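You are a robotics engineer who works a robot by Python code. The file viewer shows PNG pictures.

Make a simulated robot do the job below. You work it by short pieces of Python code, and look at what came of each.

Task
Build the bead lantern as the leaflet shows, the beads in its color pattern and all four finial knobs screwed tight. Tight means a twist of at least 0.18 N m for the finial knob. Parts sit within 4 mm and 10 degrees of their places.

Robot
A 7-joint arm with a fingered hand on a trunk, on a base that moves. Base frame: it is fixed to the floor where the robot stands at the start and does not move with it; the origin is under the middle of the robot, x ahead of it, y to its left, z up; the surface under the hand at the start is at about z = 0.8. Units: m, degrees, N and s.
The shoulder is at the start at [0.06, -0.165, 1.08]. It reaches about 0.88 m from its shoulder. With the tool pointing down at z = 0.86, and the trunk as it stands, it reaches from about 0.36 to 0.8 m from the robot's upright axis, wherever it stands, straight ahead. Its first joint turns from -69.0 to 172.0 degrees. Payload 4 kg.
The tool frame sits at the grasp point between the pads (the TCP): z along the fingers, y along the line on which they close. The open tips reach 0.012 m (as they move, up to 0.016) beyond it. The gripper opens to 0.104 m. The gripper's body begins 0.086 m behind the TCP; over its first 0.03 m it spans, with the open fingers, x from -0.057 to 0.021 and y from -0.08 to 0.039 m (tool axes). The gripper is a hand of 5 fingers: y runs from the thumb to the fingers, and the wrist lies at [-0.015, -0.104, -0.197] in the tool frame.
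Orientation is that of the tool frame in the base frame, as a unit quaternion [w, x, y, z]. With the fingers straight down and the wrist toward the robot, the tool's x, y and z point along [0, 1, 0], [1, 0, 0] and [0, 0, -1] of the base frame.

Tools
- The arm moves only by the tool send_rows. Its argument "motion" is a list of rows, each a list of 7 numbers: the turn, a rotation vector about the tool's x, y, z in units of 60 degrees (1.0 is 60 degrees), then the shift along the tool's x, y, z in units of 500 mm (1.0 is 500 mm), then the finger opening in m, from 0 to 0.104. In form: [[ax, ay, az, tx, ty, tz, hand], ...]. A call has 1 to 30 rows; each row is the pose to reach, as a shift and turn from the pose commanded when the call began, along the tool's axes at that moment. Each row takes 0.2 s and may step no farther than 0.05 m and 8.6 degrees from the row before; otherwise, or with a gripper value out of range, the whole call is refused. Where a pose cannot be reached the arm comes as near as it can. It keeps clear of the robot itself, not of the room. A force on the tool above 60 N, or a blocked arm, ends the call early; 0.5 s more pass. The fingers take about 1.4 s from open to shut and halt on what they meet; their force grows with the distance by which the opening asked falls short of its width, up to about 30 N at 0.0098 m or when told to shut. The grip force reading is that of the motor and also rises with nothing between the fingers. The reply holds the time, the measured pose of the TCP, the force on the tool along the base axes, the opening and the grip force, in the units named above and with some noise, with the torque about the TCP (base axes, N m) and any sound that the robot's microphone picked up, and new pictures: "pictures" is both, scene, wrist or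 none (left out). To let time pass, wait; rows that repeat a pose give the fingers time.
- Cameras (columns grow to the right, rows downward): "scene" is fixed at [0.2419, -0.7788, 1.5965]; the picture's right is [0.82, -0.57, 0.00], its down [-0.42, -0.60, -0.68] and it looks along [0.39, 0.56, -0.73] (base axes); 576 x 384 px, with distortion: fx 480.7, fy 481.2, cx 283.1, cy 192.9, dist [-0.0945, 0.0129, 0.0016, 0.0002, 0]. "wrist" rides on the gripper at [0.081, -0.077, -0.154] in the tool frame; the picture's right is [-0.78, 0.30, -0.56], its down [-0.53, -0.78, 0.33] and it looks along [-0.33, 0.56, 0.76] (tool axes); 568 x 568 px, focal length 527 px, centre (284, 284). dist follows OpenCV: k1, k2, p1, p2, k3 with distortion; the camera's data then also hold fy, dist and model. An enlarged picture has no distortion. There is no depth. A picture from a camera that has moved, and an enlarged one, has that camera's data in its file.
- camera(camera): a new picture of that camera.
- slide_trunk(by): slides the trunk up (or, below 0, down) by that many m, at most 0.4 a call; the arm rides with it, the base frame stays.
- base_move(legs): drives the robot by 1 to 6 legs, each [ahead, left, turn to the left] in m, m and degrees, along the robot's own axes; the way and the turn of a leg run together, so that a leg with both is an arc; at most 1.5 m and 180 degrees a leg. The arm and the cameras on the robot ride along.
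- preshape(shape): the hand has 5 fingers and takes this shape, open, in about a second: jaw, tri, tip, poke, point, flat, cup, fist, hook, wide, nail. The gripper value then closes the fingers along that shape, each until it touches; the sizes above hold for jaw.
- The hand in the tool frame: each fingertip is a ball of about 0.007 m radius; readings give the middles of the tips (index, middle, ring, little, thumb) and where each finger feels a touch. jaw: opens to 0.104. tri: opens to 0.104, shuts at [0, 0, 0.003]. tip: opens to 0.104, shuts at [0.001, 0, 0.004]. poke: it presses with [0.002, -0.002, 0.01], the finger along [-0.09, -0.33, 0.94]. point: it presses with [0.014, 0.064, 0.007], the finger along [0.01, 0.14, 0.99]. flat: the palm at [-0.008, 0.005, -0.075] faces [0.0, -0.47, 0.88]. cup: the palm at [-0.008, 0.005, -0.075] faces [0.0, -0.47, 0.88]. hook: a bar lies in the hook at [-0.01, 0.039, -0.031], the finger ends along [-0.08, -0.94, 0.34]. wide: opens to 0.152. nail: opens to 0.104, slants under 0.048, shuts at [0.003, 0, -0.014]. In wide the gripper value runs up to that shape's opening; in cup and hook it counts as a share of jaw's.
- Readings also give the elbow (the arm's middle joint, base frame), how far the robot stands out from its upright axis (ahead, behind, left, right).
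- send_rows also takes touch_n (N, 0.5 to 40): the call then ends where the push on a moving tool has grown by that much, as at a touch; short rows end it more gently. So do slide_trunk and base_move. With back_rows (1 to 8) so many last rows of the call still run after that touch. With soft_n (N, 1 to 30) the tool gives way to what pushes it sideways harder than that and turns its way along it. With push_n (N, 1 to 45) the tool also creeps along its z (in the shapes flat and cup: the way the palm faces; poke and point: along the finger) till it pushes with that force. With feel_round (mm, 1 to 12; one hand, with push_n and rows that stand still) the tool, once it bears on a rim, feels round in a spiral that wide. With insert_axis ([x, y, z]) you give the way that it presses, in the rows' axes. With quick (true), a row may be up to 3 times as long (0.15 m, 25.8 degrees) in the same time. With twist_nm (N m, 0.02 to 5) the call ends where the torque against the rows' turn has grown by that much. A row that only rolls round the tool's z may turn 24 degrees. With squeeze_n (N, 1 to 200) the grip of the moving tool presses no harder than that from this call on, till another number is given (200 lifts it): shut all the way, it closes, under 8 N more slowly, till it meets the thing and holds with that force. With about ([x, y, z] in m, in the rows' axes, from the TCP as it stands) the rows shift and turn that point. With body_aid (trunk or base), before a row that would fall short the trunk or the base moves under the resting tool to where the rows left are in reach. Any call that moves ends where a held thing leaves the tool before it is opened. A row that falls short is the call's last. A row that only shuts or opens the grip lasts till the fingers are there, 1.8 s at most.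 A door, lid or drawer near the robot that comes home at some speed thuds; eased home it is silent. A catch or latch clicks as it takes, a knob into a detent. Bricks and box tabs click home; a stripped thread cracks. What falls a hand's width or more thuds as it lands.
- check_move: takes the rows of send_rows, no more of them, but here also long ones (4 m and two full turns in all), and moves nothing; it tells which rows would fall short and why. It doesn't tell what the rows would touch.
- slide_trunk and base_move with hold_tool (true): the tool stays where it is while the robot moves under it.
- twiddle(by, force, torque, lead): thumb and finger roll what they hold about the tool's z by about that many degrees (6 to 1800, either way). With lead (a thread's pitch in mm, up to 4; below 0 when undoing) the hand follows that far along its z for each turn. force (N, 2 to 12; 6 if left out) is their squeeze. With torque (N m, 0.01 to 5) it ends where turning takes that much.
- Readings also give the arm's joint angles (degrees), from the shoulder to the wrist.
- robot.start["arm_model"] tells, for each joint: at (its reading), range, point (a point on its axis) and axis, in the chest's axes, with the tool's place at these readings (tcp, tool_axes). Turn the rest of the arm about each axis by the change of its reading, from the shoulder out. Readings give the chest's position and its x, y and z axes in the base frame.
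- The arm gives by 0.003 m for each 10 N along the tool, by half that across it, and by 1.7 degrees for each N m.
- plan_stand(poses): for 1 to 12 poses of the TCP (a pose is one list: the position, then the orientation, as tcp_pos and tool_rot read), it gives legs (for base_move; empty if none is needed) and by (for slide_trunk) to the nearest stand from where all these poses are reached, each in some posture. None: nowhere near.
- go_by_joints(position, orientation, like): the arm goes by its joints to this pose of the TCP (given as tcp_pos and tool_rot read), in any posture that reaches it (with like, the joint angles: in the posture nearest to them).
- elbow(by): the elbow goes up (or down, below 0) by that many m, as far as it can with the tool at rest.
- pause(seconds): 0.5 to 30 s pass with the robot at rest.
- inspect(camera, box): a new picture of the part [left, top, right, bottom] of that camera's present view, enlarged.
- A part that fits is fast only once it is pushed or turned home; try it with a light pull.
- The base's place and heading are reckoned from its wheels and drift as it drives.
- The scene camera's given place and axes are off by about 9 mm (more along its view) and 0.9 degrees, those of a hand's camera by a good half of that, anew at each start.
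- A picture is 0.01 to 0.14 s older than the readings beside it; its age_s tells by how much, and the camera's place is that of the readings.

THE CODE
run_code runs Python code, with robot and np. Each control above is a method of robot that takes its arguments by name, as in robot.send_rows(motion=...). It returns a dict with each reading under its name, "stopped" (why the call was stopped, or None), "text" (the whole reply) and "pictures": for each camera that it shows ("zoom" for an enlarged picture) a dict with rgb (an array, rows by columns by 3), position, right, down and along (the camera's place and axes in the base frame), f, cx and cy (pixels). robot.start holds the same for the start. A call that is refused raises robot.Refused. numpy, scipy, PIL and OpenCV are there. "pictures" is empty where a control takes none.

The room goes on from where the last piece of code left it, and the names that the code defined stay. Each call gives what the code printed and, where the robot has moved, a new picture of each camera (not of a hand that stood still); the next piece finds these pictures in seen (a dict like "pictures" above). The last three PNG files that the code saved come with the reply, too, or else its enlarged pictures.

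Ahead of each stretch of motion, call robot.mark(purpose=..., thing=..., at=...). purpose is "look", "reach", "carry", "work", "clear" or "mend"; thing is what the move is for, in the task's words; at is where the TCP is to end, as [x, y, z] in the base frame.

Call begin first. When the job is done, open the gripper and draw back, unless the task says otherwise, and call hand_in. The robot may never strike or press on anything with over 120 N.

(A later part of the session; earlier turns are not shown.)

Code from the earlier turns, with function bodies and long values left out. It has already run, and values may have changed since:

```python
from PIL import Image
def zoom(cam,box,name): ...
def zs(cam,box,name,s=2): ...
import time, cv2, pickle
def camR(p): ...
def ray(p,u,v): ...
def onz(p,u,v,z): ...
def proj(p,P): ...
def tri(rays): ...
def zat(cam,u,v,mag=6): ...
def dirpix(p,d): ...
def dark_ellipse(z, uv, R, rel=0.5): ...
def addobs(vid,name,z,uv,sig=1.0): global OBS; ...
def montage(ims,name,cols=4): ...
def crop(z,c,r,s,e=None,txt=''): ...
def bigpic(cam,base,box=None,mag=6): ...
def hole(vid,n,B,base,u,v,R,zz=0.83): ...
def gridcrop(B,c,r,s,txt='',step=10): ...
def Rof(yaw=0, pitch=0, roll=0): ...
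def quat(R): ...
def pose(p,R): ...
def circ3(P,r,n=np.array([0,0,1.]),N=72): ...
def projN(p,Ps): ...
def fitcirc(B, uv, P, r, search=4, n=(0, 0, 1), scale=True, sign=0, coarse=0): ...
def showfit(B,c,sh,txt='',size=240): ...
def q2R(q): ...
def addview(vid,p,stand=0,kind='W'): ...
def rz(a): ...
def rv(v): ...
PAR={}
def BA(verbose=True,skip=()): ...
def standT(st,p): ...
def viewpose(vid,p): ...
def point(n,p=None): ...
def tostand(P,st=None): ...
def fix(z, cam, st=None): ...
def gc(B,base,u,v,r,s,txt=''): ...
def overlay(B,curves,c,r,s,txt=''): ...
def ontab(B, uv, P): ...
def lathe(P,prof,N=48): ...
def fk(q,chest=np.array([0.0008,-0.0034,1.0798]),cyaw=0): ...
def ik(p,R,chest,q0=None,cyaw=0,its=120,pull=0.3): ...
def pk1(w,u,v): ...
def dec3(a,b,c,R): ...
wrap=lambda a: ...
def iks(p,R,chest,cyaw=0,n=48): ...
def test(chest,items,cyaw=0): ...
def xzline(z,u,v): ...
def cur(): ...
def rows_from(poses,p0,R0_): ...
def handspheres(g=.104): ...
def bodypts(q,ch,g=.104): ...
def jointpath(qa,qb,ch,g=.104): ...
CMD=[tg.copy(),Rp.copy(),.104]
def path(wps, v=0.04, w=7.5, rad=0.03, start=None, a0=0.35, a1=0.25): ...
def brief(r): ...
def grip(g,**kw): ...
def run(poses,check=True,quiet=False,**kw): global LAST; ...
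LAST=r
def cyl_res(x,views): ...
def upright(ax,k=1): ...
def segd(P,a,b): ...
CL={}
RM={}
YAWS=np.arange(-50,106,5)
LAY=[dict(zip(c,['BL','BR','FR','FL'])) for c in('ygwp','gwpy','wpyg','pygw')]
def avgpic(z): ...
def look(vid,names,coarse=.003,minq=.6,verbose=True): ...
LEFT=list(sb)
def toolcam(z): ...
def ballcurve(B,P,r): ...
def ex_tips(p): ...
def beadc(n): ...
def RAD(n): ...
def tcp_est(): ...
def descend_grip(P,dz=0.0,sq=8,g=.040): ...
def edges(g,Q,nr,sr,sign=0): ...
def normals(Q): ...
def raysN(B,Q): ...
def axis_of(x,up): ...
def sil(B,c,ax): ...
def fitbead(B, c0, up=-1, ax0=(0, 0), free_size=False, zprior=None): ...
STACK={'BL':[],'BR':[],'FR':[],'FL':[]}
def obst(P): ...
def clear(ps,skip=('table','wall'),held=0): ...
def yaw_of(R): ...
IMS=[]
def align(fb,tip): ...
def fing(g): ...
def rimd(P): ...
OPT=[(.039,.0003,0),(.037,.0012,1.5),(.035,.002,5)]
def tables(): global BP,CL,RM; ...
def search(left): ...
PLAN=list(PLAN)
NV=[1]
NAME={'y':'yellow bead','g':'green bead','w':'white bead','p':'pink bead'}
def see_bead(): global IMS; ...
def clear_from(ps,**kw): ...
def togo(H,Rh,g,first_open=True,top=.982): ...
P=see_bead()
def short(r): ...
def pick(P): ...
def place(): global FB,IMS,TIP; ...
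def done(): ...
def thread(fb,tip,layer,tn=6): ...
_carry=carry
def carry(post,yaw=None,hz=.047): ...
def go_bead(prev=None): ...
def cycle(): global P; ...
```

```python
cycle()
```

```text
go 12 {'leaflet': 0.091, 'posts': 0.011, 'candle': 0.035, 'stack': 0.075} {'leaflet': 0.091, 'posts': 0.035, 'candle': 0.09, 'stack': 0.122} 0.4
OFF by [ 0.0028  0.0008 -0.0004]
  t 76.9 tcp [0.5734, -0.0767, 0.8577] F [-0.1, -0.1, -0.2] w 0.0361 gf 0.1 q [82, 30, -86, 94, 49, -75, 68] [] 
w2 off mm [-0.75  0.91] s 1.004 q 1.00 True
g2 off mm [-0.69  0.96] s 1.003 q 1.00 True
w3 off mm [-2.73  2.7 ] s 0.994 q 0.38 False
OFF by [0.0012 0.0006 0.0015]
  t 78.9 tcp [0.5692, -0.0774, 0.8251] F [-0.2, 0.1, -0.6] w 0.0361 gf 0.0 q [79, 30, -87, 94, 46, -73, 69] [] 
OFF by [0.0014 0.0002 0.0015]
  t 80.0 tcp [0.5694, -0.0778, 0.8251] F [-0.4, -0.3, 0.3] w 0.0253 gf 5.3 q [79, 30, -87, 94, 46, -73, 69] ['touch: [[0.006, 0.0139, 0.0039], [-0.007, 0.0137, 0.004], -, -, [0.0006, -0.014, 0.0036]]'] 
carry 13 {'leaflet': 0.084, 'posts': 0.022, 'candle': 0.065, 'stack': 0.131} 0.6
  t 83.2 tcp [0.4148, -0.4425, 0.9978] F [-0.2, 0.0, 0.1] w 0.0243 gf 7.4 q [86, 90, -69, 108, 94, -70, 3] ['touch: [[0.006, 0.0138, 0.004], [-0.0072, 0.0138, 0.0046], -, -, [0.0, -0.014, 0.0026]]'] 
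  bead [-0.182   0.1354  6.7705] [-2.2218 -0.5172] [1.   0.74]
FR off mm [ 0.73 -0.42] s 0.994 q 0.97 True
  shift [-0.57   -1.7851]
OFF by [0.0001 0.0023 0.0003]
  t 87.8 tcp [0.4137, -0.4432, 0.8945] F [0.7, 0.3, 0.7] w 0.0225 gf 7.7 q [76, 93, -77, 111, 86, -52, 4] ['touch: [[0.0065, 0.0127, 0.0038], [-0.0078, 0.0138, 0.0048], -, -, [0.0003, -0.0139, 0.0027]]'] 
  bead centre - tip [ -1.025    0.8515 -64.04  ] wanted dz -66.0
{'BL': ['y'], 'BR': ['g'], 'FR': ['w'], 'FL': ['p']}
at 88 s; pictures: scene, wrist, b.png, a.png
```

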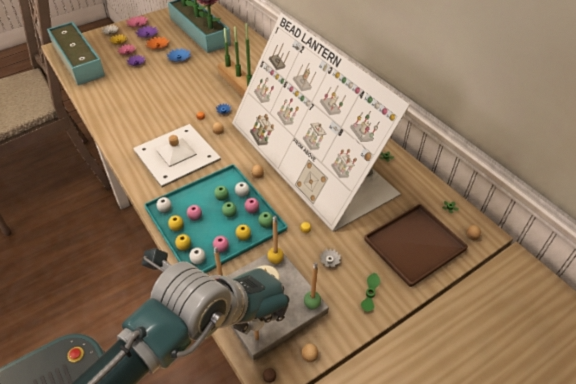

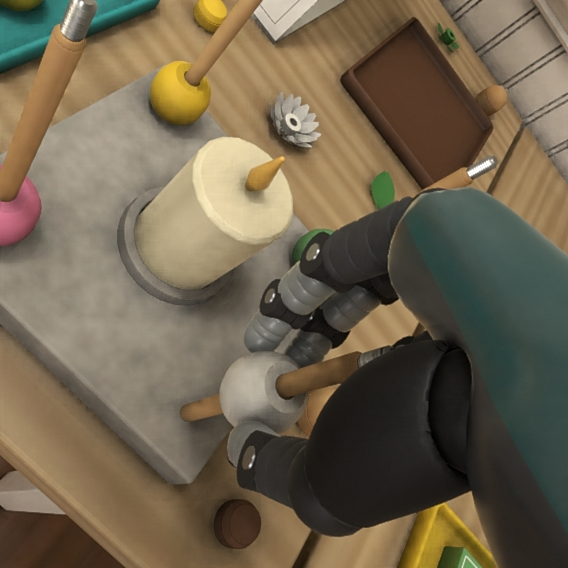

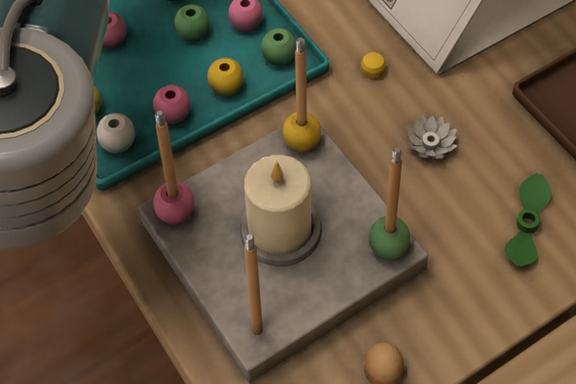

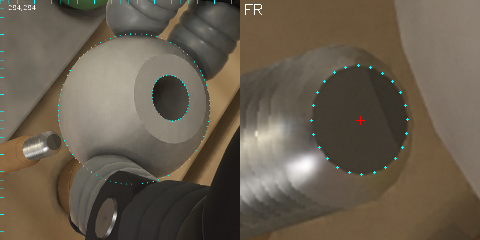

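```python
BA(False);tables();print(LAST['elbow'])
def search(left,pcmin=.015):
    beam=[(0,tuple(),frozenset(left))]
    base={}
    for n in left:
        base[n]=[]
        for y in YAWS:
            for i in range(3):
                rim,pc,mg=RM[n,y,i]
                if pc<pcmin or mg<14:continue
                base[n].append(((max(0,.003-rim)*1000)**2*1.5+(abs(y-15)/20)**2.2+max(0,22-mg)*.15+OPT[i][2],y,i,{m:v for m,v in CL[n,y,i].items() if v<.02}))
        base[n].sort(key=lambda t:t[0])
    for k in range(16-len(left),16):
        nb={};L=k//4
        for c,pl,rem in beam:
            for n in rem:
                if sum(m[0]==n[0] for m in rem)!=4-L:continue
                best=None
                for k0,y,i,cls in base[n]:
                    if best and k0>best[0]:break
                    cl=min([v for m,v in cls.items() if m in rem]+[.02]);kk=k0+(max(0,.006-cl)*1000)**2*2
                    if best is None or kk<best[0]:best=(kk,y,cl,i)
                if best is None:continue
                key=rem-{n};cand=(c+best[0],pl+((n,int(best[1]),best[3],LAY[L][n[0]],round(float(best[2])*1000,1)),),key)
                if key not in nb or cand[0]<nb[key][0]:nb[key]=cand
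        beam=sorted(nb.values(),key=lambda t:t[0])[:1000]
    return beam[0]
c,PL2,_=search(LEFT);print(c)
for x in PL2:print(x,np.round(np.array(RM[x[:3]])*[1000,1000,1],1))
```

```text
[0.0028, -0.554, 1.1031]
92.52101708933841
('p3', 45, 2, 'FR', 4.7) [ 1.2 33.1 57.7]
('w3', 80, 0, 'BR', 17.3) [ 3.6 61.9 50.3]
('g3', 15, 0, 'BL', 15.1) [32.4 80.2 37.7]
('y4', 45, 0, 'FL', 8.0) [ 3.7 16.  46.6]
('g2', 15, 0, 'FL', 16.7) [ 24.5 127.6  40.8]
('p2', 45, 0, 'BR', 6.9) [43.5 73.1 30.9]
('y1', 40, 0, 'FR', 12.9) [ 3.4 91.2 20.2]
('w1', 25, 2, 'BL', 20.0) [  2.4 166.1  18.9]
('p4', -30, 0, 'BL', 6.3) [ 3.  47.1 24.8]
('w4', 35, 1, 'FL', 10.6) [ 2.3 19.7 20.9]
('y2', 65, 0, 'BR', 20.0) [ 3.9 24.5 27.9]
('g4', 0, 2, 'FR', 20.0) [-1.3 36.6 47.4]
at 88 s; pictures: none, as the robot has not moved
```

```python
zz=fix(zat('scene',195,300,2.5),'scene');q=np.array(LAST['joint angles']);CH=np.array(LAST['chest position'])
P_,R_,pts,axs=fk(q,CH,0.44);print(P_-LAST['tcp_pos'],axs[5])
Ps,rad,_=bodypts(q,CH,.03);Ps=np.array([tostand(x) for x in Ps])-(fk(q,CH)[0]-LAST['tcp_pos'])
Image.fromarray(cv2.resize(zz['rgb'],(1152,768),interpolation=cv2.INTER_CUBIC)).save('b.png')
im=cv2.resize(zz['rgb'],(1152,768),interpolation=cv2.INTER_CUBIC)
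for c_,r_ in list(zip(Ps,rad))[12:24]:
    for a in projN(zz,ballcurve(zz,c_,r_))*2: cv2.circle(im,(int(a[0]),int(a[1])),1,(0,255,255),-1)
for s in(-.05,.05):
    for a in projN(zz,circ3(pts[5]+axs[5]*s-(P_-LAST['tcp_pos']),.04,axs[5]))*2: cv2.circle(im,(int(a[0]),int(a[1])),1,(255,0,0),-1)
Image.fromarray(im).save('b.png')
```

```text
[0.0039 0.0076 0.0043] [ 0.3199 -0.9439  0.0817]
at 88 s; pictures: b.png
```

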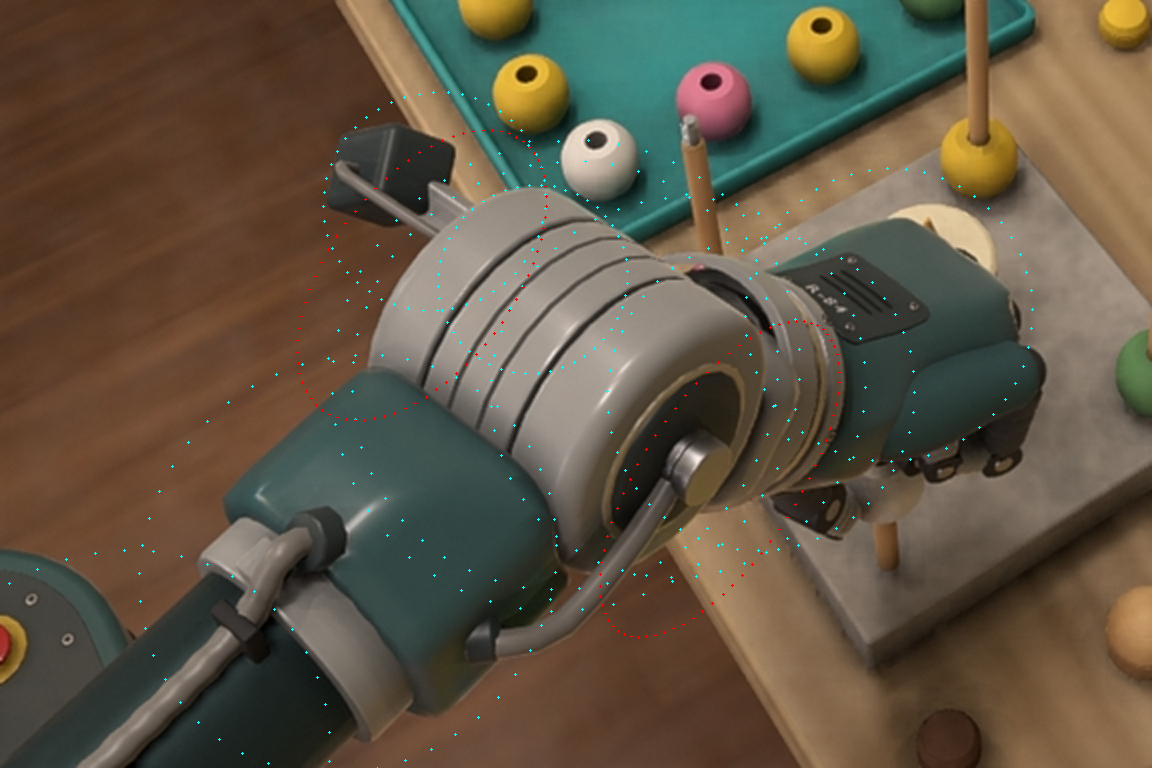

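```python
PLAN=list(PL2);cycle()
```

```text
go 13 {'leaflet': 0.091, 'posts': 0.011, 'candle': 0.03, 'stack': 0.074} {'leaflet': 0.091, 'posts': 0.017, 'candle': 0.055, 'stack': 0.083} 0.5
OFF by [ 0.0013 -0.0006 -0.0016]
  t 91.9 tcp [0.5708, -0.1823, 0.8563] F [-0.1, -0.8, 0.5] w 0.0355 gf 0.1 q [79, 47, -80, 88, 86, -54, -6] [] 
p3 off mm [-0.15  0.04] s 1.000 q 1.00 True
w3 off mm [-0.08 -0.09] s 1.000 q 1.00 True
g3 off mm [-0.22 -0.13] s 1.000 q 1.00 True
OFF by [ 0.0003  0.0016 -0.0019]
  t 93.7 tcp [0.5694, -0.1798, 0.8226] F [0.6, -0.4, -0.5] w 0.0355 gf 0.0 q [75, 47, -81, 87, 84, -51, -7] [] 
OFF by [ 0.0001  0.0018 -0.0017]
  t 95.0 tcp [0.5692, -0.1796, 0.8228] F [0.3, 0.0, 0.1] w 0.0254 gf 5.5 q [75, 47, -81, 87, 84, -51, -7] ['touch: [[0.0056, 0.0137, 0.0045], [-0.0085, 0.0151, 0.0042], -, -, [-0.001, -0.014, 0.003]]'] 
carry 12 {'leaflet': 0.081, 'posts': 0.022, 'candle': 0.065, 'stack': 0.089} 0.6
OFF by [0.0003 0.0019 0.0004]
  t 98.0 tcp [0.415, -0.4423, 0.9991] F [0.3, 1.3, -0.4] w 0.0227 gf 8.1 q [86, 90, -68, 108, 93, -70, 3] ['touch: [[0.0064, 0.0125, 0.0039], [-0.007, 0.0154, 0.0041], -, -, [-0.0011, -0.0139, 0.0036]]'] 
  bead [-1.8582  0.3356  5.6361] [-0.3439  0.8521] [1.   0.77]
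FR off mm [ 0.41 -0.36] s 0.998 q 0.99 True
  shift [-0.6837 -0.767 ]
  t 102.8 tcp [0.4128, -0.4441, 0.8907] F [0.2, -0.6, 0.9] w 0.0235 gf 8.0 q [75, 94, -76, 111, 89, -50, 2] ['touch: [[0.0065, 0.0133, 0.0042], [-0.0066, 0.0153, 0.0046], -, -, [-0.0001, -0.0138, 0.003]]'] 
  bead centre - tip [ -1.3822  -1.1949 -66.6032] wanted dz -66.0
{'BL': ['y'], 'BR': ['g'], 'FR': ['w', 'p'], 'FL': ['p']}
at 103 s; pictures: scene, wrist, b.png, a.png
```

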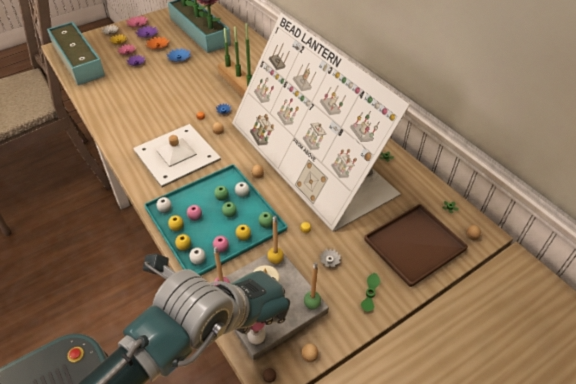

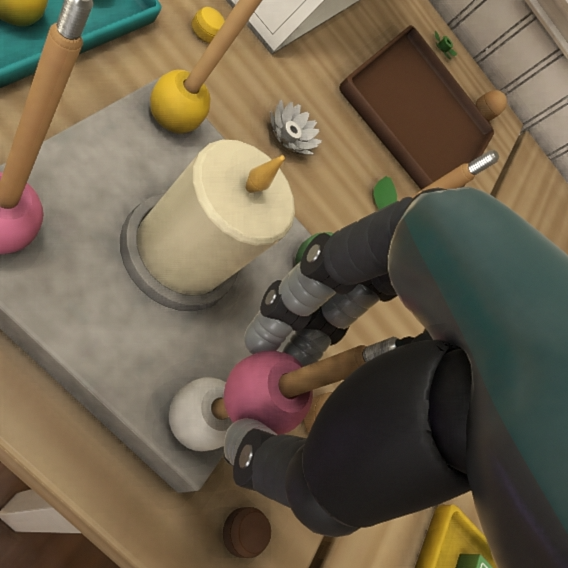

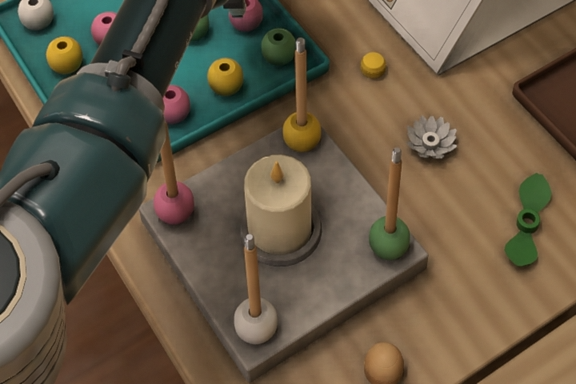

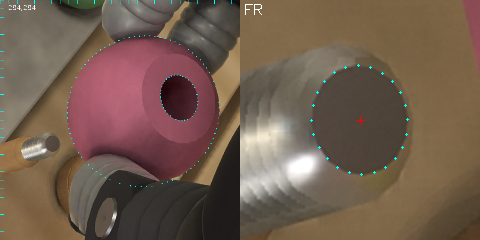

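```python
cycle()
```

```text
go 14 {'leaflet': 0.089, 'posts': 0.013, 'candle': 0.027, 'stack': 0.046} {'leaflet': 0.089, 'posts': 0.028, 'candle': 0.055, 'stack': 0.094} 0.4
  t 107.1 tcp [0.5769, -0.1279, 0.8577] F [0.1, -0.3, 0.8] w 0.0391 gf 0.0 q [76, 33, -71, 69, 102, -71, -51] [] 
w3 off mm [-0.36 -0.51] s 1.006 q 0.90 True
g2 off mm [-0.63 -0.76] s 1.006 q 1.00 True
g3 off mm [-0.56 -0.7 ] s 1.007 q 1.00 True
  t 109.0 tcp [0.5755, -0.1291, 0.8228] F [0.0, -0.2, 0.3] w 0.0391 gf 0.1 q [72, 33, -71, 68, 101, -69, -53] [] 
  t 110.2 tcp [0.5755, -0.1292, 0.823] F [0.3, -0.4, 0.0] w 0.0251 gf 6.6 q [72, 33, -71, 68, 101, -69, -53] ['touch: [[0.0072, 0.0139, 0.004], [-0.0064, 0.0139, 0.0044], -, -, [-0.0002, -0.0144, 0.0026]]'] 
carry 13 {'leaflet': 0.074, 'posts': 0.022, 'candle': 0.075, 'stack': 0.114} 0.6
  t 113.3 tcp [0.5295, -0.4443, 0.9987] F [0.2, -0.2, 0.0] w 0.0234 gf 8.1 q [86, 71, -67, 85, 88, -72, -2] ['touch: [[0.0074, 0.0137, 0.0036], [-0.0063, 0.0135, 0.004], -, -, [0.0004, -0.0141, 0.0028]]'] 
  bead [0.7433 0.1203 4.506 ] [1.1085 1.8576] [1.   0.77]
BR off mm [-0.48 -1.01] s 0.999 q 0.90 True
  shift [-0.0975 -1.1258]
OFF by [0.0014 0.0016 0.0003]
  t 118.2 tcp [0.5319, -0.4443, 0.8899] F [-1.4, -2.9, 1.2] w 0.0241 gf 8.2 q [77, 74, -75, 88, 90, -54, -3] ['touch: [[0.0068, 0.0139, 0.0038], [-0.0071, 0.0132, 0.0039], -, -, [0.0006, -0.0141, 0.0032]]'] 
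  bead centre - tip [  1.6779   2.2546 -66.2615] wanted dz -66.0
{'BL': ['y'], 'BR': ['g', 'w'], 'FR': ['w', 'p'], 'FL': ['p']}
at 118 s; pictures: scene, wrist, b.png, a.png
```

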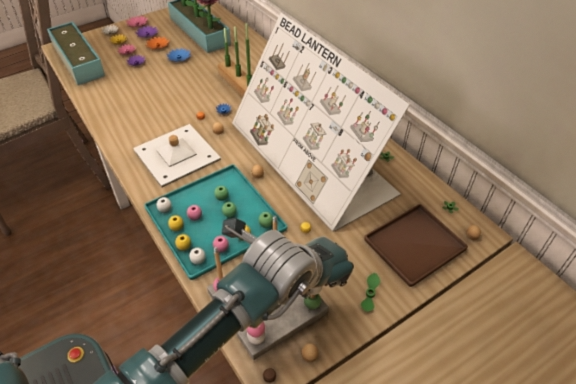

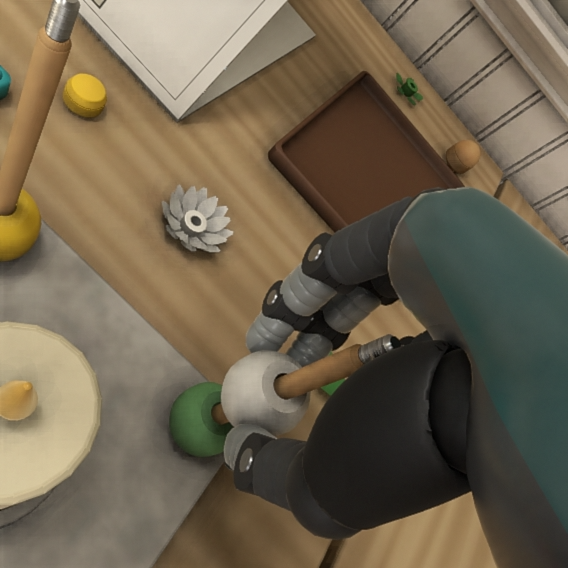

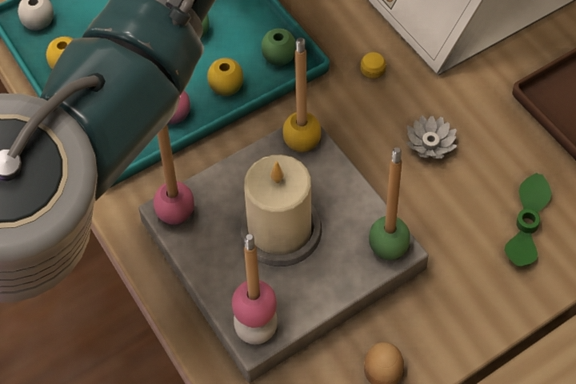

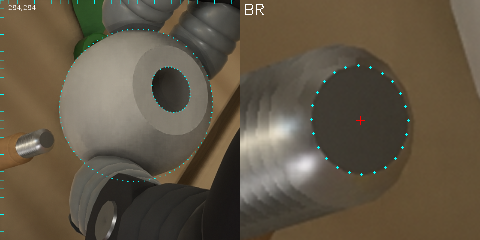

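```python
def thread(fb,tip,layer,tn=6):
    p,R,c,ax,d=align(fb,tip);Rn=upright(ax)@CMD[1] if np.hypot(*ax[:2])>.02 else CMD[1]
    base=CMD[0]+np.r_[d,0]-(Rn-CMD[1])@fb['c']
    seat=PAR['base'][4]+.0135+.027*layer;zc=max(tip[2]-.066,seat+.002)
    ps=[(base-[0,0,.01],Rn,0)]
    n=int(np.ceil((c[2]-.01-zc)/.045))
    ps+=[(base-[0,.0006*(i+1)/n,.01+(c[2]-.01-zc)*(i+1)/n],Rn,0) for i in range(n)]
    r=run(ps,touch_n=tn,quiet=True);short(r);print('  bead centre - tip',(np.array(r['tcp_pos'])+q2R(r['tool_rot'])@fb['c']-tip)*1000,'wanted dz %.1f'%((zc-tip[2])*1000));return r
cycle()
```

```text
go 12 {'leaflet': 0.128, 'posts': 0.013, 'candle': 0.043, 'stack': 0.045} {'leaflet': 0.128, 'posts': 0.018, 'candle': 0.056, 'stack': 0.091} 0.4
  t 122.0 tcp [0.5247, -0.1645, 0.8562] F [0.6, -0.3, -1.2] w 0.0382 gf 0.0 q [76, 49, -80, 107, 55, -66, 47] [] 
g3 off mm [-0.95 -0.62] s 1.002 q 1.00 True
p2 off mm [-0.81 -0.7 ] s 1.002 q 1.00 True
g2 off mm [-1.13 -0.84] s 1.001 q 1.00 True
y4 off mm [ 0.41 -3.61] s 0.997 q 0.29 False
  t 123.9 tcp [0.5232, -0.1635, 0.8233] F [-1.1, -0.2, -0.1] w 0.0382 gf 0.0 q [73, 49, -81, 107, 52, -63, 48] [] 
  t 125.0 tcp [0.5231, -0.1635, 0.8235] F [-0.2, 0.1, 0.1] w 0.0247 gf 6.8 q [73, 49, -81, 107, 52, -63, 48] ['touch: [[0.0062, 0.0131, 0.0043], [-0.0069, 0.0129, 0.0037], -, -, [-0.0002, -0.016, 0.0026]]'] 
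carry 9 {'leaflet': 0.125, 'posts': 0.022, 'candle': 0.082, 'stack': 0.107} 0.6
  t 127.7 tcp [0.5305, -0.3286, 0.9995] F [0.2, -0.8, 0.6] w 0.0263 gf 5.8 q [88, 65, -70, 97, 80, -73, 17] ['touch: [[0.0061, 0.0139, 0.0049], [-0.0072, 0.0124, 0.0041], -, -, [0.0003, -0.0155, 0.0034]]'] 
  bead [-0.8051 -0.8215  4.9082] [-0.3677  2.0249] [1.   0.79]
BL off mm [-0.09 -0.12] s 1.001 q 0.85 True
  shift [0.5377 0.7417]
OFF by [-0.0023  0.0012  0.0006]
  t 132.6 tcp [0.5292, -0.3273, 0.8905] F [2.0, -1.0, 0.9] w 0.0233 gf 8.0 q [79, 68, -77, 102, 73, -57, 22] ['touch: [[0.0062, 0.0131, 0.0041], [-0.0075, 0.0147, 0.0034], -, -, [0.0005, -0.0153, 0.003]]'] 
  bead centre - tip [ -2.3034   0.4282 -66.1044] wanted dz -66.0
{'BL': ['y', 'g'], 'BR': ['g', 'w'], 'FR': ['w', 'p'], 'FL': ['p']}
at 133 s; pictures: scene, wrist, b.png, a.png
```

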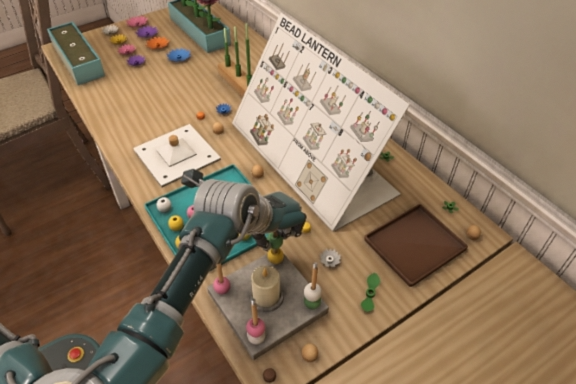

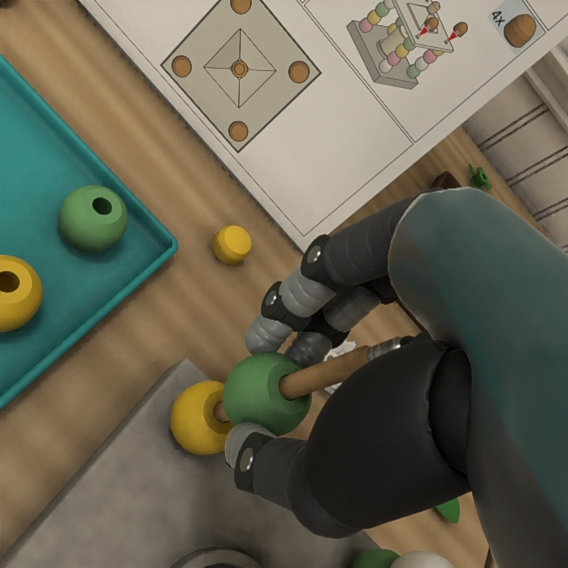

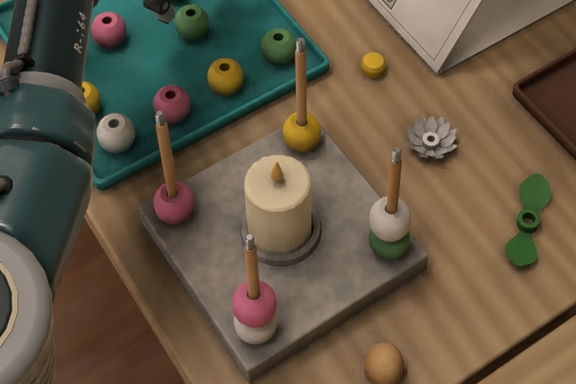

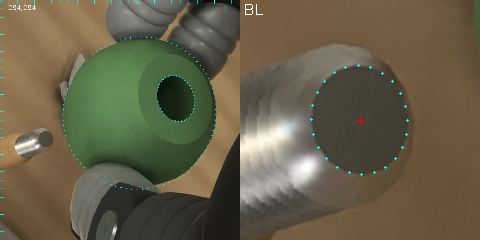

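```python
cycle()
```

```text
go 9 {'leaflet': 0.137, 'posts': 0.013, 'candle': 0.032, 'stack': 0.047} {'leaflet': 0.137, 'posts': 0.022, 'candle': 0.064, 'stack': 0.051} 0.4
OFF by [-0.0006  0.0019 -0.0003]
  t 135.9 tcp [0.5162, -0.2311, 0.8576] F [-0.2, 0.0, 0.1] w 0.0386 gf 0.0 q [73, 59, -74, 99, 86, -56, -8] [] 
y4 off mm [-0.41  0.24] s 1.004 q 1.00 True
p4 off mm [-0.6   0.16] s 1.005 q 1.00 True
g4 off mm [-0.26  0.32] s 1.001 q 1.00 True
  t 137.9 tcp [0.5166, -0.232, 0.8218] F [1.3, -0.1, -0.7] w 0.0386 gf 0.1 q [69, 58, -75, 98, 84, -52, -9] [] 
  t 139.1 tcp [0.5167, -0.2322, 0.8222] F [-1.1, -0.3, 1.2] w 0.0216 gf 5.5 q [69, 59, -75, 98, 84, -52, -9] ['touch: [[0.0062, 0.0122, 0.0035], [-0.0069, 0.0123, 0.0043], -, -, [-0.0007, -0.0164, 0.0026]]'] 
carry 9 {'leaflet': 0.124, 'posts': 0.017, 'candle': 0.046, 'stack': 0.04} 0.6
OFF by [-0.0009  0.0018 -0.0005]
  t 141.3 tcp [0.4142, -0.3264, 0.9982] F [-0.3, 0.5, -0.9] w 0.0216 gf 7.1 q [86, 81, -66, 120, 84, -75, 25] ['touch: [[0.0063, 0.0127, 0.0042], [-0.0078, 0.0129, 0.0037], -, -, [-0.0009, -0.0156, 0.0031]]'] 
  bead [-2.1413 -1.38    4.3115] [-1.8662  0.6156] [1.   0.74]
FL off mm [-0.98 -0.11] s 1.003 q 0.93 True
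  shift [0.6865 0.158 ]
  t 146.2 tcp [0.415, -0.3281, 0.8897] F [-0.2, 2.1, 1.0] w 0.0223 gf 7.9 q [73, 84, -73, 125, 70, -58, 29] ['touch: [[0.0057, 0.012, 0.0038], [-0.0077, 0.0126, 0.0048], -, -, [-0.0007, -0.016, 0.0031]]'] 
  bead centre - tip [  0.1791  -2.3721 -66.2304] wanted dz -66.0
{'BL': ['y', 'g'], 'BR': ['g', 'w'], 'FR': ['w', 'p'], 'FL': ['p', 'y']}
at 146 s; pictures: scene, wrist, b.png, a.png
```

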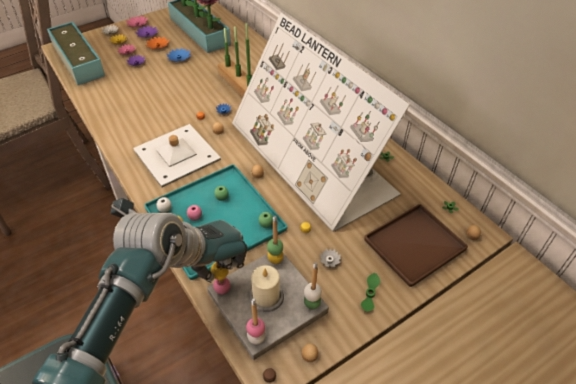

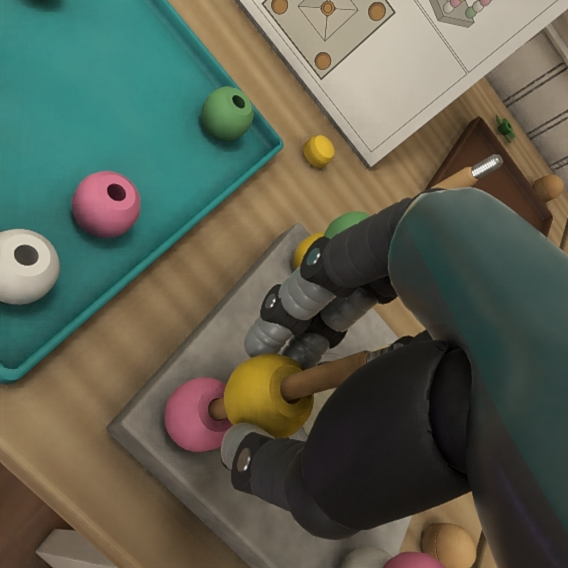

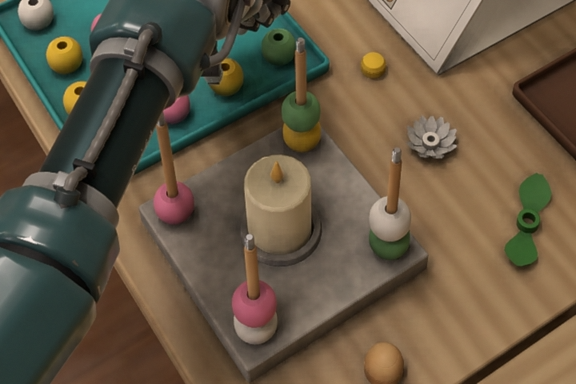

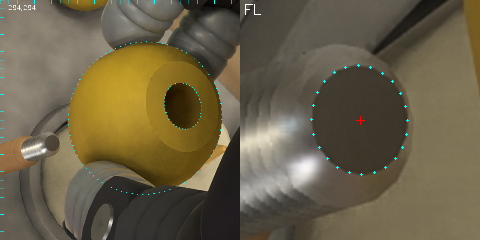

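```python
def place():
    global IMS,FB,TIP
    n,yaw,i,post,_=PLAN[0];layer=len(STACK[post]);assert LAY[layer][n[0]]==post
    robot.mark(purpose='carry',thing=NAME[n[0]],at=(tostand(point(post))-[0,0,[.06,.06,.052,.026][layer]]).tolist())
    r=run(carry(post),quiet=True);short(r)
    if r['stopped']: raise RuntimeError('carry stopped')
    z=zat('wrist',255,400,4);T=toolcam(z);FB=fitbead(T,np.array([0,0,.005]));print('  bead',FB['c']*1000,np.degrees(FB['ax'][:2]),np.round(FB['inl'],2))
    IMS=[cv2.resize(overlay(T,FB['curves'],np.array([284,284]),280,1),(240,240))];NV[0]+=1;o=look('P%d'%NV[0],[post],coarse=.002,minq=.55)
    montage(IMS,'a.png',2)
    if FB['inl'][0]<.7 or FB['inl'][1]<.4 or np.hypot(*FB['ax'][:2])>.15: raise RuntimeError('bead fit doubtful')
    if post not in o: raise RuntimeError('tip not found')
    TIP=o[post];print('  shift',align(FB,TIP)[4]*1000)
    r=thread(FB,TIP,layer)
    if r['stopped'] and r['tcp_pos'][2]-FB['c'][2]>max(TIP[2]-.066,PAR['base'][4]+.0155+.027*layer)+.003: raise RuntimeError('thread stopped')
    done()
cycle()
```

```text
go 11 {'leaflet': 0.12, 'posts': 0.011, 'candle': 0.034, 'stack': 0.047} {'leaflet': 0.12, 'posts': 0.034, 'candle': 0.092, 'stack': 0.096} 0.4
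OFF by [-0.0016  0.0017  0.0003]
  t 150.1 tcp [0.5326, -0.1112, 0.8582] F [0.4, -0.2, -0.3] w 0.0382 gf 0.1 q [77, 41, -79, 105, 53, -70, 51] [] 
g2 off mm [-1.73 -0.07] s 1.003 q 1.00 True
  t 152.8 tcp [0.5333, -0.1127, 0.8226] F [0.1, 0.0, -0.4] w 0.0382 gf 0.0 q [73, 41, -80, 104, 49, -66, 52] [] 
OFF by [-0.0001  0.0019  0.0007]
  t 154.3 tcp [0.533, -0.1125, 0.8224] F [-0.3, -0.1, -0.3] w 0.0229 gf 8.2 q [73, 41, -80, 104, 49, -66, 52] ['touch: [[0.0074, 0.0125, 0.0042], [-0.006, 0.0123, 0.0045], -, -, [-0.0005, -0.015, 0.0035]]'] 
carry 10 {'leaflet': 0.116, 'posts': 0.022, 'candle': 0.081, 'stack': 0.099} 0.6
  t 156.8 tcp [0.4148, -0.3284, 0.9987] F [-0.4, -0.6, -0.4] w 0.0233 gf 8.3 q [84, 81, -64, 121, 84, -74, 25] ['touch: [[0.0064, 0.012, 0.0037], [-0.0057, 0.0143, 0.0046], -, -, [0.0001, -0.015, 0.003]]'] 
  bead [-0.6243 -0.3433  3.8409] [0.3159 0.3917] [1.   0.77]
FL off mm [-0.62 -0.87] s 1.001 q 0.96 True
  shift [-0.7127 -0.7336]
  t 161.3 tcp [0.4143, -0.3281, 0.8983] F [-0.6, -0.5, 0.0] w 0.0233 gf 8.3 q [72, 84, -70, 124, 73, -58, 28] ['touch: [[0.0069, 0.0128, 0.0039], [-0.0058, 0.013, 0.0049], -, -, [0.0006, -0.0148, 0.0034]]'] 
  bead centre - tip [ -0.3261   0.2478 -57.2199] wanted dz -58.0
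{'BL': ['y', 'g'], 'BR': ['g', 'w'], 'FR': ['w', 'p'], 'FL': ['p', 'y', 'g']}
at 161 s; pictures: scene, wrist, b.png, a.png
```

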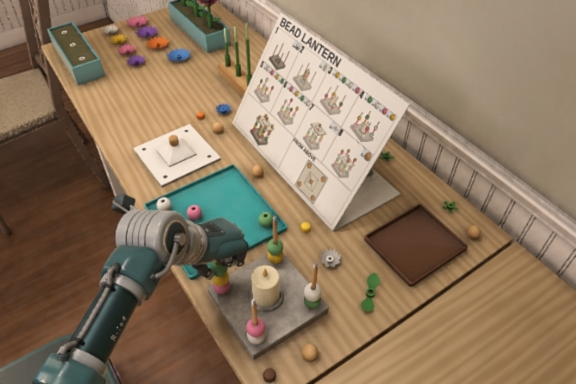

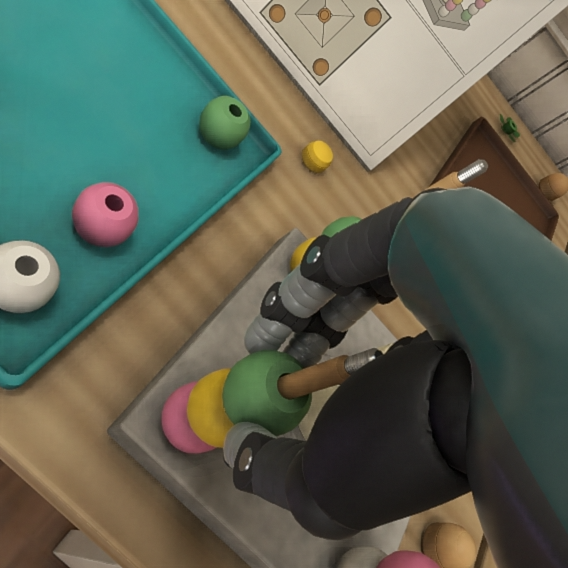

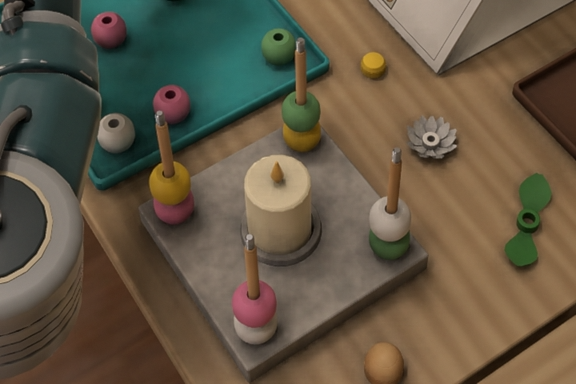

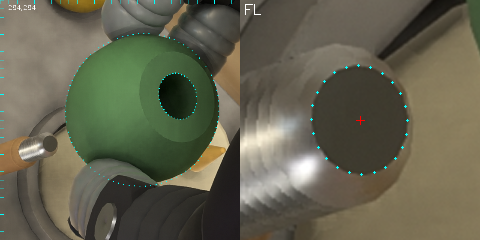

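```python
cycle()
```

```text
go 10 {'leaflet': 0.191, 'posts': 0.013, 'candle': 0.038, 'stack': 0.029} {'leaflet': 0.191, 'posts': 0.041, 'candle': 0.104, 'stack': 0.071} 0.4
  t 164.8 tcp [0.4601, -0.1281, 0.8572] F [-0.2, -0.3, 0.6] w 0.0391 gf 0.0 q [74, 53, -77, 114, 71, -58, 17] [] 
p2 off mm [-1.56 -0.11] s 1.004 q 0.93 True
w1 off mm [-1.41 -0.37] s 1.005 q 1.00 True
y1 off mm [-1.5  -0.14] s 1.006 q 1.00 True
  t 166.6 tcp [0.4586, -0.1306, 0.8214] F [-0.6, 1.0, -0.3] w 0.0391 gf 0.1 q [70, 53, -79, 114, 67, -55, 17] [] 
  t 167.7 tcp [0.4588, -0.1306, 0.8217] F [-1.1, -0.2, 0.0] w 0.024 gf 8.1 q [70, 53, -79, 114, 67, -55, 17] ['touch: [[0.0063, 0.0113, 0.0029], [-0.0077, 0.0152, 0.0037], -, -, [-0.001, -0.0135, 0.0033]]'] 
carry 12 {'leaflet': 0.178, 'posts': 0.022, 'candle': 0.067, 'stack': 0.087} 0.6
  t 170.6 tcp [0.5317, -0.445, 0.999] F [-0.2, -0.8, 0.2] w 0.024 gf 8.3 q [82, 71, -63, 85, 87, -72, -2] ['touch: [[0.0058, 0.0124, 0.0037], [-0.0078, 0.0156, 0.0047], -, -, [-0.0015, -0.014, 0.0038]]'] 
  bead [-3.3582  0.029   4.1247] [-1.23    1.2411] [1.   0.79]
BR off mm [-0.91 -0.3 ] s 1.004 q 0.83 True
  shift [-2.3355  2.2457]
OFF by [-0.0002  0.0023 -0.0026]
  t 175.2 tcp [0.5281, -0.4407, 0.8954] F [1.3, -1.5, 0.3] w 0.0243 gf 8.3 q [70, 74, -66, 90, 84, -56, -1] ['touch: [[0.0053, 0.0119, 0.0047], [-0.0079, 0.0148, 0.003], -, -, [-0.0016, -0.0143, 0.0032]]'] 
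  bead centre - tip [ -0.7426   0.9834 -60.3392] wanted dz -58.0
{'BL': ['y', 'g'], 'BR': ['g', 'w', 'p'], 'FR': ['w', 'p'], 'FL': ['p', 'y', 'g']}
at 175 s; pictures: scene, wrist, b.png, a.png
```

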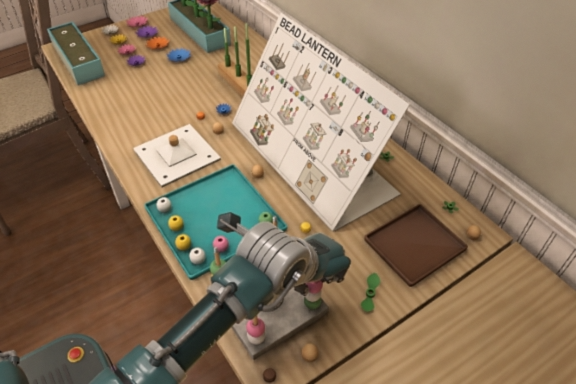

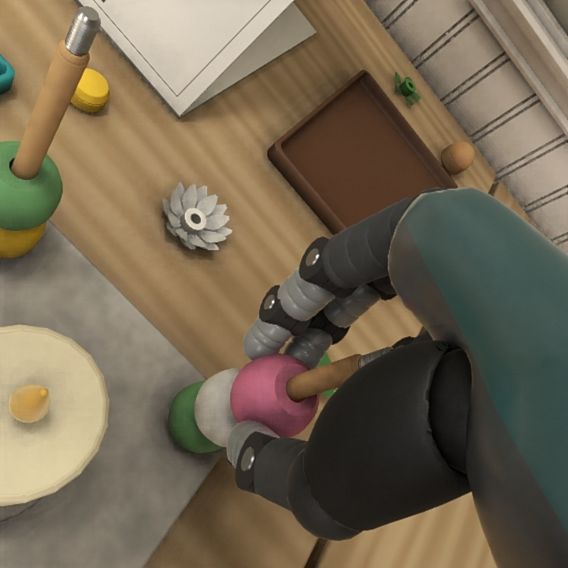

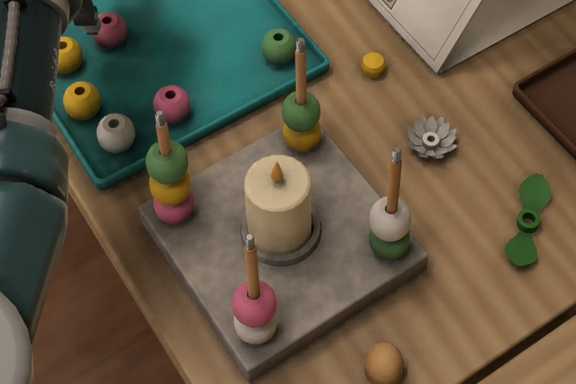

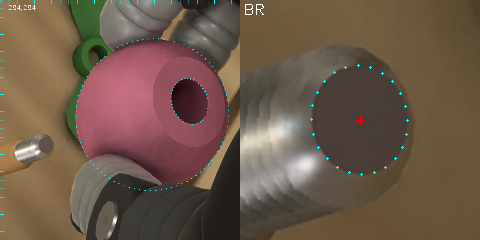

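```python
BA(False)
def pick(P):
    n,yaw,i,post,_=PLAN[0];g,dz,_=OPT[i]
    p,R=tcp_est();err=p-CMD[0];G=P+[0,0,.0037+dz]+CMD[1]@[-.0007,.0005,0]-np.r_[err[:2]*.7,err[2]*.5]
    r=run([(np.r_[G[:2],CMD[0][2]-.012],CMD[1],g),(G,CMD[1],g)],touch_n=4,quiet=True);short(r)
    if r['stopped']: raise RuntimeError('touch on the way down')
    r=grip(0.0,squeeze_n=8,quiet=True);short(r)
    if not .017<r['grip_width']<.028: raise RuntimeError('odd grip')
cycle()
```

```text
go 13 {'leaflet': 0.195, 'posts': 0.012, 'candle': 0.043, 'stack': 0.027} {'leaflet': 0.209, 'posts': 0.016, 'candle': 0.055, 'stack': 0.052} 0.4
OFF by [0.0015 0.0029 0.0006]
  t 179.4 tcp [0.4157, -0.1309, 0.8581] F [-0.9, -0.5, 0.4] w 0.0401 gf 0.1 q [68, 57, -74, 125, 62, -62, 28] [] 
y1 off mm [-0.13  0.74] s 0.999 q 0.78 True
w1 off mm [-0.07  0.62] s 0.998 q 1.00 True
y2 off mm [-0.15  0.82] s 0.999 q 0.83 True
  t 181.4 tcp [0.414, -0.1353, 0.8229] F [-0.2, 0.3, 0.0] w 0.0401 gf 0.1 q [64, 57, -76, 124, 58, -58, 28] [] 
  t 182.7 tcp [0.414, -0.1355, 0.823] F [0.1, 0.0, 0.4] w 0.025 gf 5.9 q [64, 57, -76, 124, 58, -58, 28] ['touch: [[0.006, 0.0118, 0.0045], [-0.0066, 0.0138, 0.0048], -, -, [0.0001, -0.0159, 0.0036]]'] 
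carry 12 {'leaflet': 0.221, 'posts': 0.022, 'candle': 0.071, 'stack': 0.069} 0.6
OFF by [-0.001  -0.0024 -0.0008]
  t 185.7 tcp [0.4135, -0.4471, 0.9977] F [0.1, 1.0, -0.6] w 0.0231 gf 7.8 q [74, 91, -57, 107, 94, -69, 2] ['touch: [[0.0066, 0.0115, 0.0038], [-0.0071, 0.0125, 0.0042], -, -, [0.001, -0.0159, 0.0032]]'] 
  bead [-0.931  -1.1106  5.4732] [1.2904 0.3822] [1.   0.77]
FR off mm [-0.17 -0.18] s 0.998 q 0.97 True
  shift [1.0533 2.4628]
  t 190.1 tcp [0.4171, -0.4438, 0.8997] F [0.2, 0.4, 0.0] w 0.0226 gf 8.1 q [64, 94, -66, 109, 91, -50, 1] ['touch: [[0.0055, 0.0117, 0.0036], [-0.0062, 0.0131, 0.0044], -, -, [0.0003, -0.0163, 0.0027]]'] 
  bead centre - tip [  1.9755   0.0407 -57.2975] wanted dz -58.1
{'BL': ['y', 'g'], 'BR': ['g', 'w', 'p'], 'FR': ['w', 'p', 'y'], 'FL': ['p', 'y', 'g']}
at 190 s; pictures: scene, wrist, b.png, a.png
```

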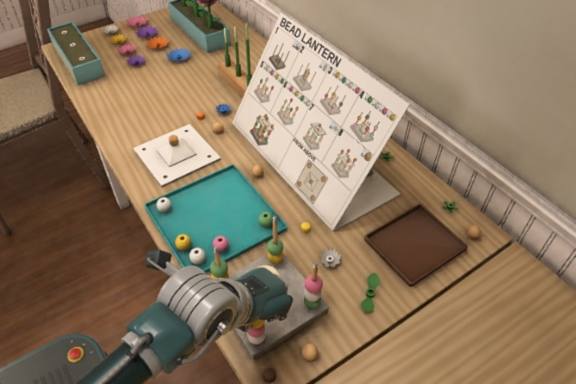

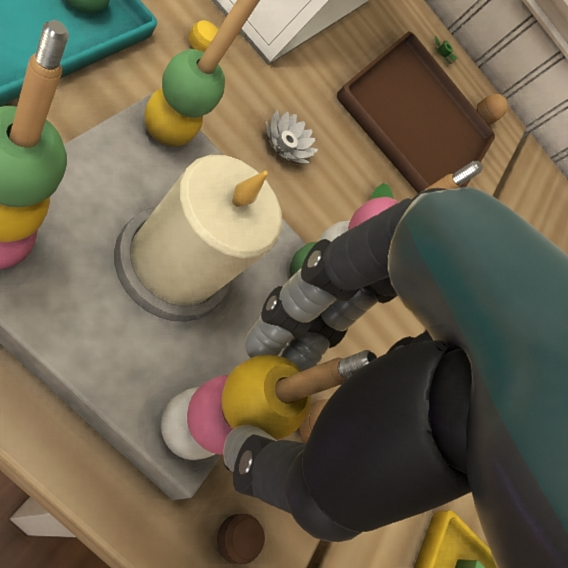

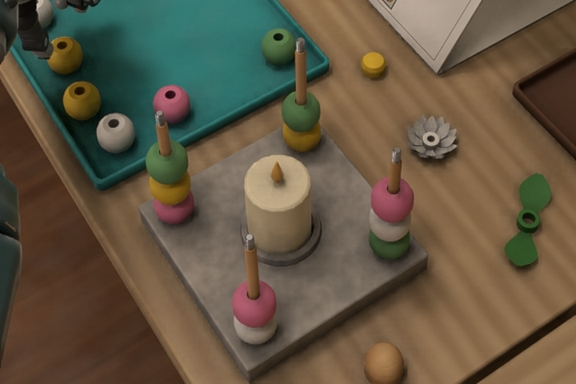

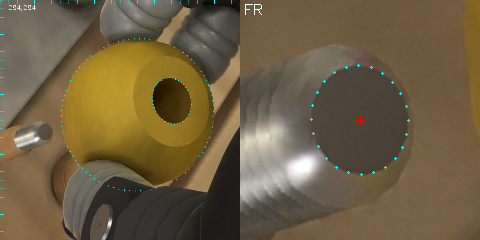

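```python
def short(r): print('  t',r['clock'],'tcp',r['tcp_pos'],'F',r['ft_force'],'w',r['grip_width'],'gf',r['gripper_force'],'q',np.round(r['joint angles']).astype(int).tolist(),'el',np.round(r['elbow'],2).tolist(),[l for l in r['text'].split('\n') if l.startswith(('touch','sound','heard')) or 'sound' in l or 'thud' in l or 'click' in l],r['stopped'] or '')
cycle()
```

```text
go 14 {'leaflet': 0.236, 'posts': 0.01, 'candle': 0.031, 'stack': 0.027} {'leaflet': 0.236, 'posts': 0.022, 'candle': 0.058, 'stack': 0.061} 0.4
  t 194.3 tcp [0.4158, -0.0721, 0.8574] F [-0.1, 0.3, 0.3] w 0.0337 gf 0.0 q [71, 44, -77, 126, 48, -76, 56] el [0.25, -0.44, 1.02] [] 
w1 off mm [-0.14  0.12] s 1.002 q 0.85 True
  t 196.1 tcp [0.4154, -0.075, 0.8228] F [0.6, 0.6, 1.3] w 0.0337 gf 0.1 q [67, 45, -79, 125, 43, -73, 56] el [0.24, -0.44, 1.0] [] 
  t 197.1 tcp [0.4153, -0.0749, 0.8228] F [0.2, -0.1, -0.1] w 0.0257 gf 4.9 q [67, 45, -79, 125, 43, -73, 56] el [0.24, -0.44, 1.0] ['touch: [[0.0067, 0.0122, 0.0042], [-0.0045, 0.0119, 0.0039], -, -, [0.0013, -0.015, 0.0031]]'] 
carry 11 {'leaflet': 0.191, 'posts': 0.022, 'candle': 0.082, 'stack': 0.099} 0.6
OFF by [ 0.001   0.0014 -0.0026]
  t 200.5 tcp [0.532, -0.3275, 0.9959] F [-0.2, 0.1, -0.9] w 0.0225 gf 7.8 q [83, 64, -64, 98, 78, -74, 17] el [0.17, -0.51, 1.09] ['touch: [[0.0072, 0.0134, 0.0041], [-0.0057, 0.0138, 0.0039], -, -, [0.0, -0.0151, 0.0035]]'] 
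  bead [ 0.8527 -0.3597  5.5702] [2.8405 0.1165] [1.   0.78]
BL off mm [-0.27  1.23] s 1.000 q 0.86 True
  shift [-1.3406 -1.7679]
OFF by [0.0002 0.0015 0.0018]
  t 204.8 tcp [0.5299, -0.3301, 0.9025] F [3.5, -1.5, 1.7] w 0.0244 gf 8.0 q [71, 67, -66, 99, 76, -62, 17] el [0.15, -0.52, 1.06] ['touch: [[0.0056, 0.0144, 0.004], [-0.006, 0.0126, 0.0035], -, -, [0.0002, -0.0151, 0.0032]]'] 
  bead centre - tip [ -1.4296  -1.381  -54.5152] wanted dz -58.1
{'BL': ['y', 'g', 'w'], 'BR': ['g', 'w', 'p'], 'FR': ['w', 'p', 'y'], 'FL': ['p', 'y', 'g']}
at 205 s; pictures: scene, wrist, b.png, a.png
```

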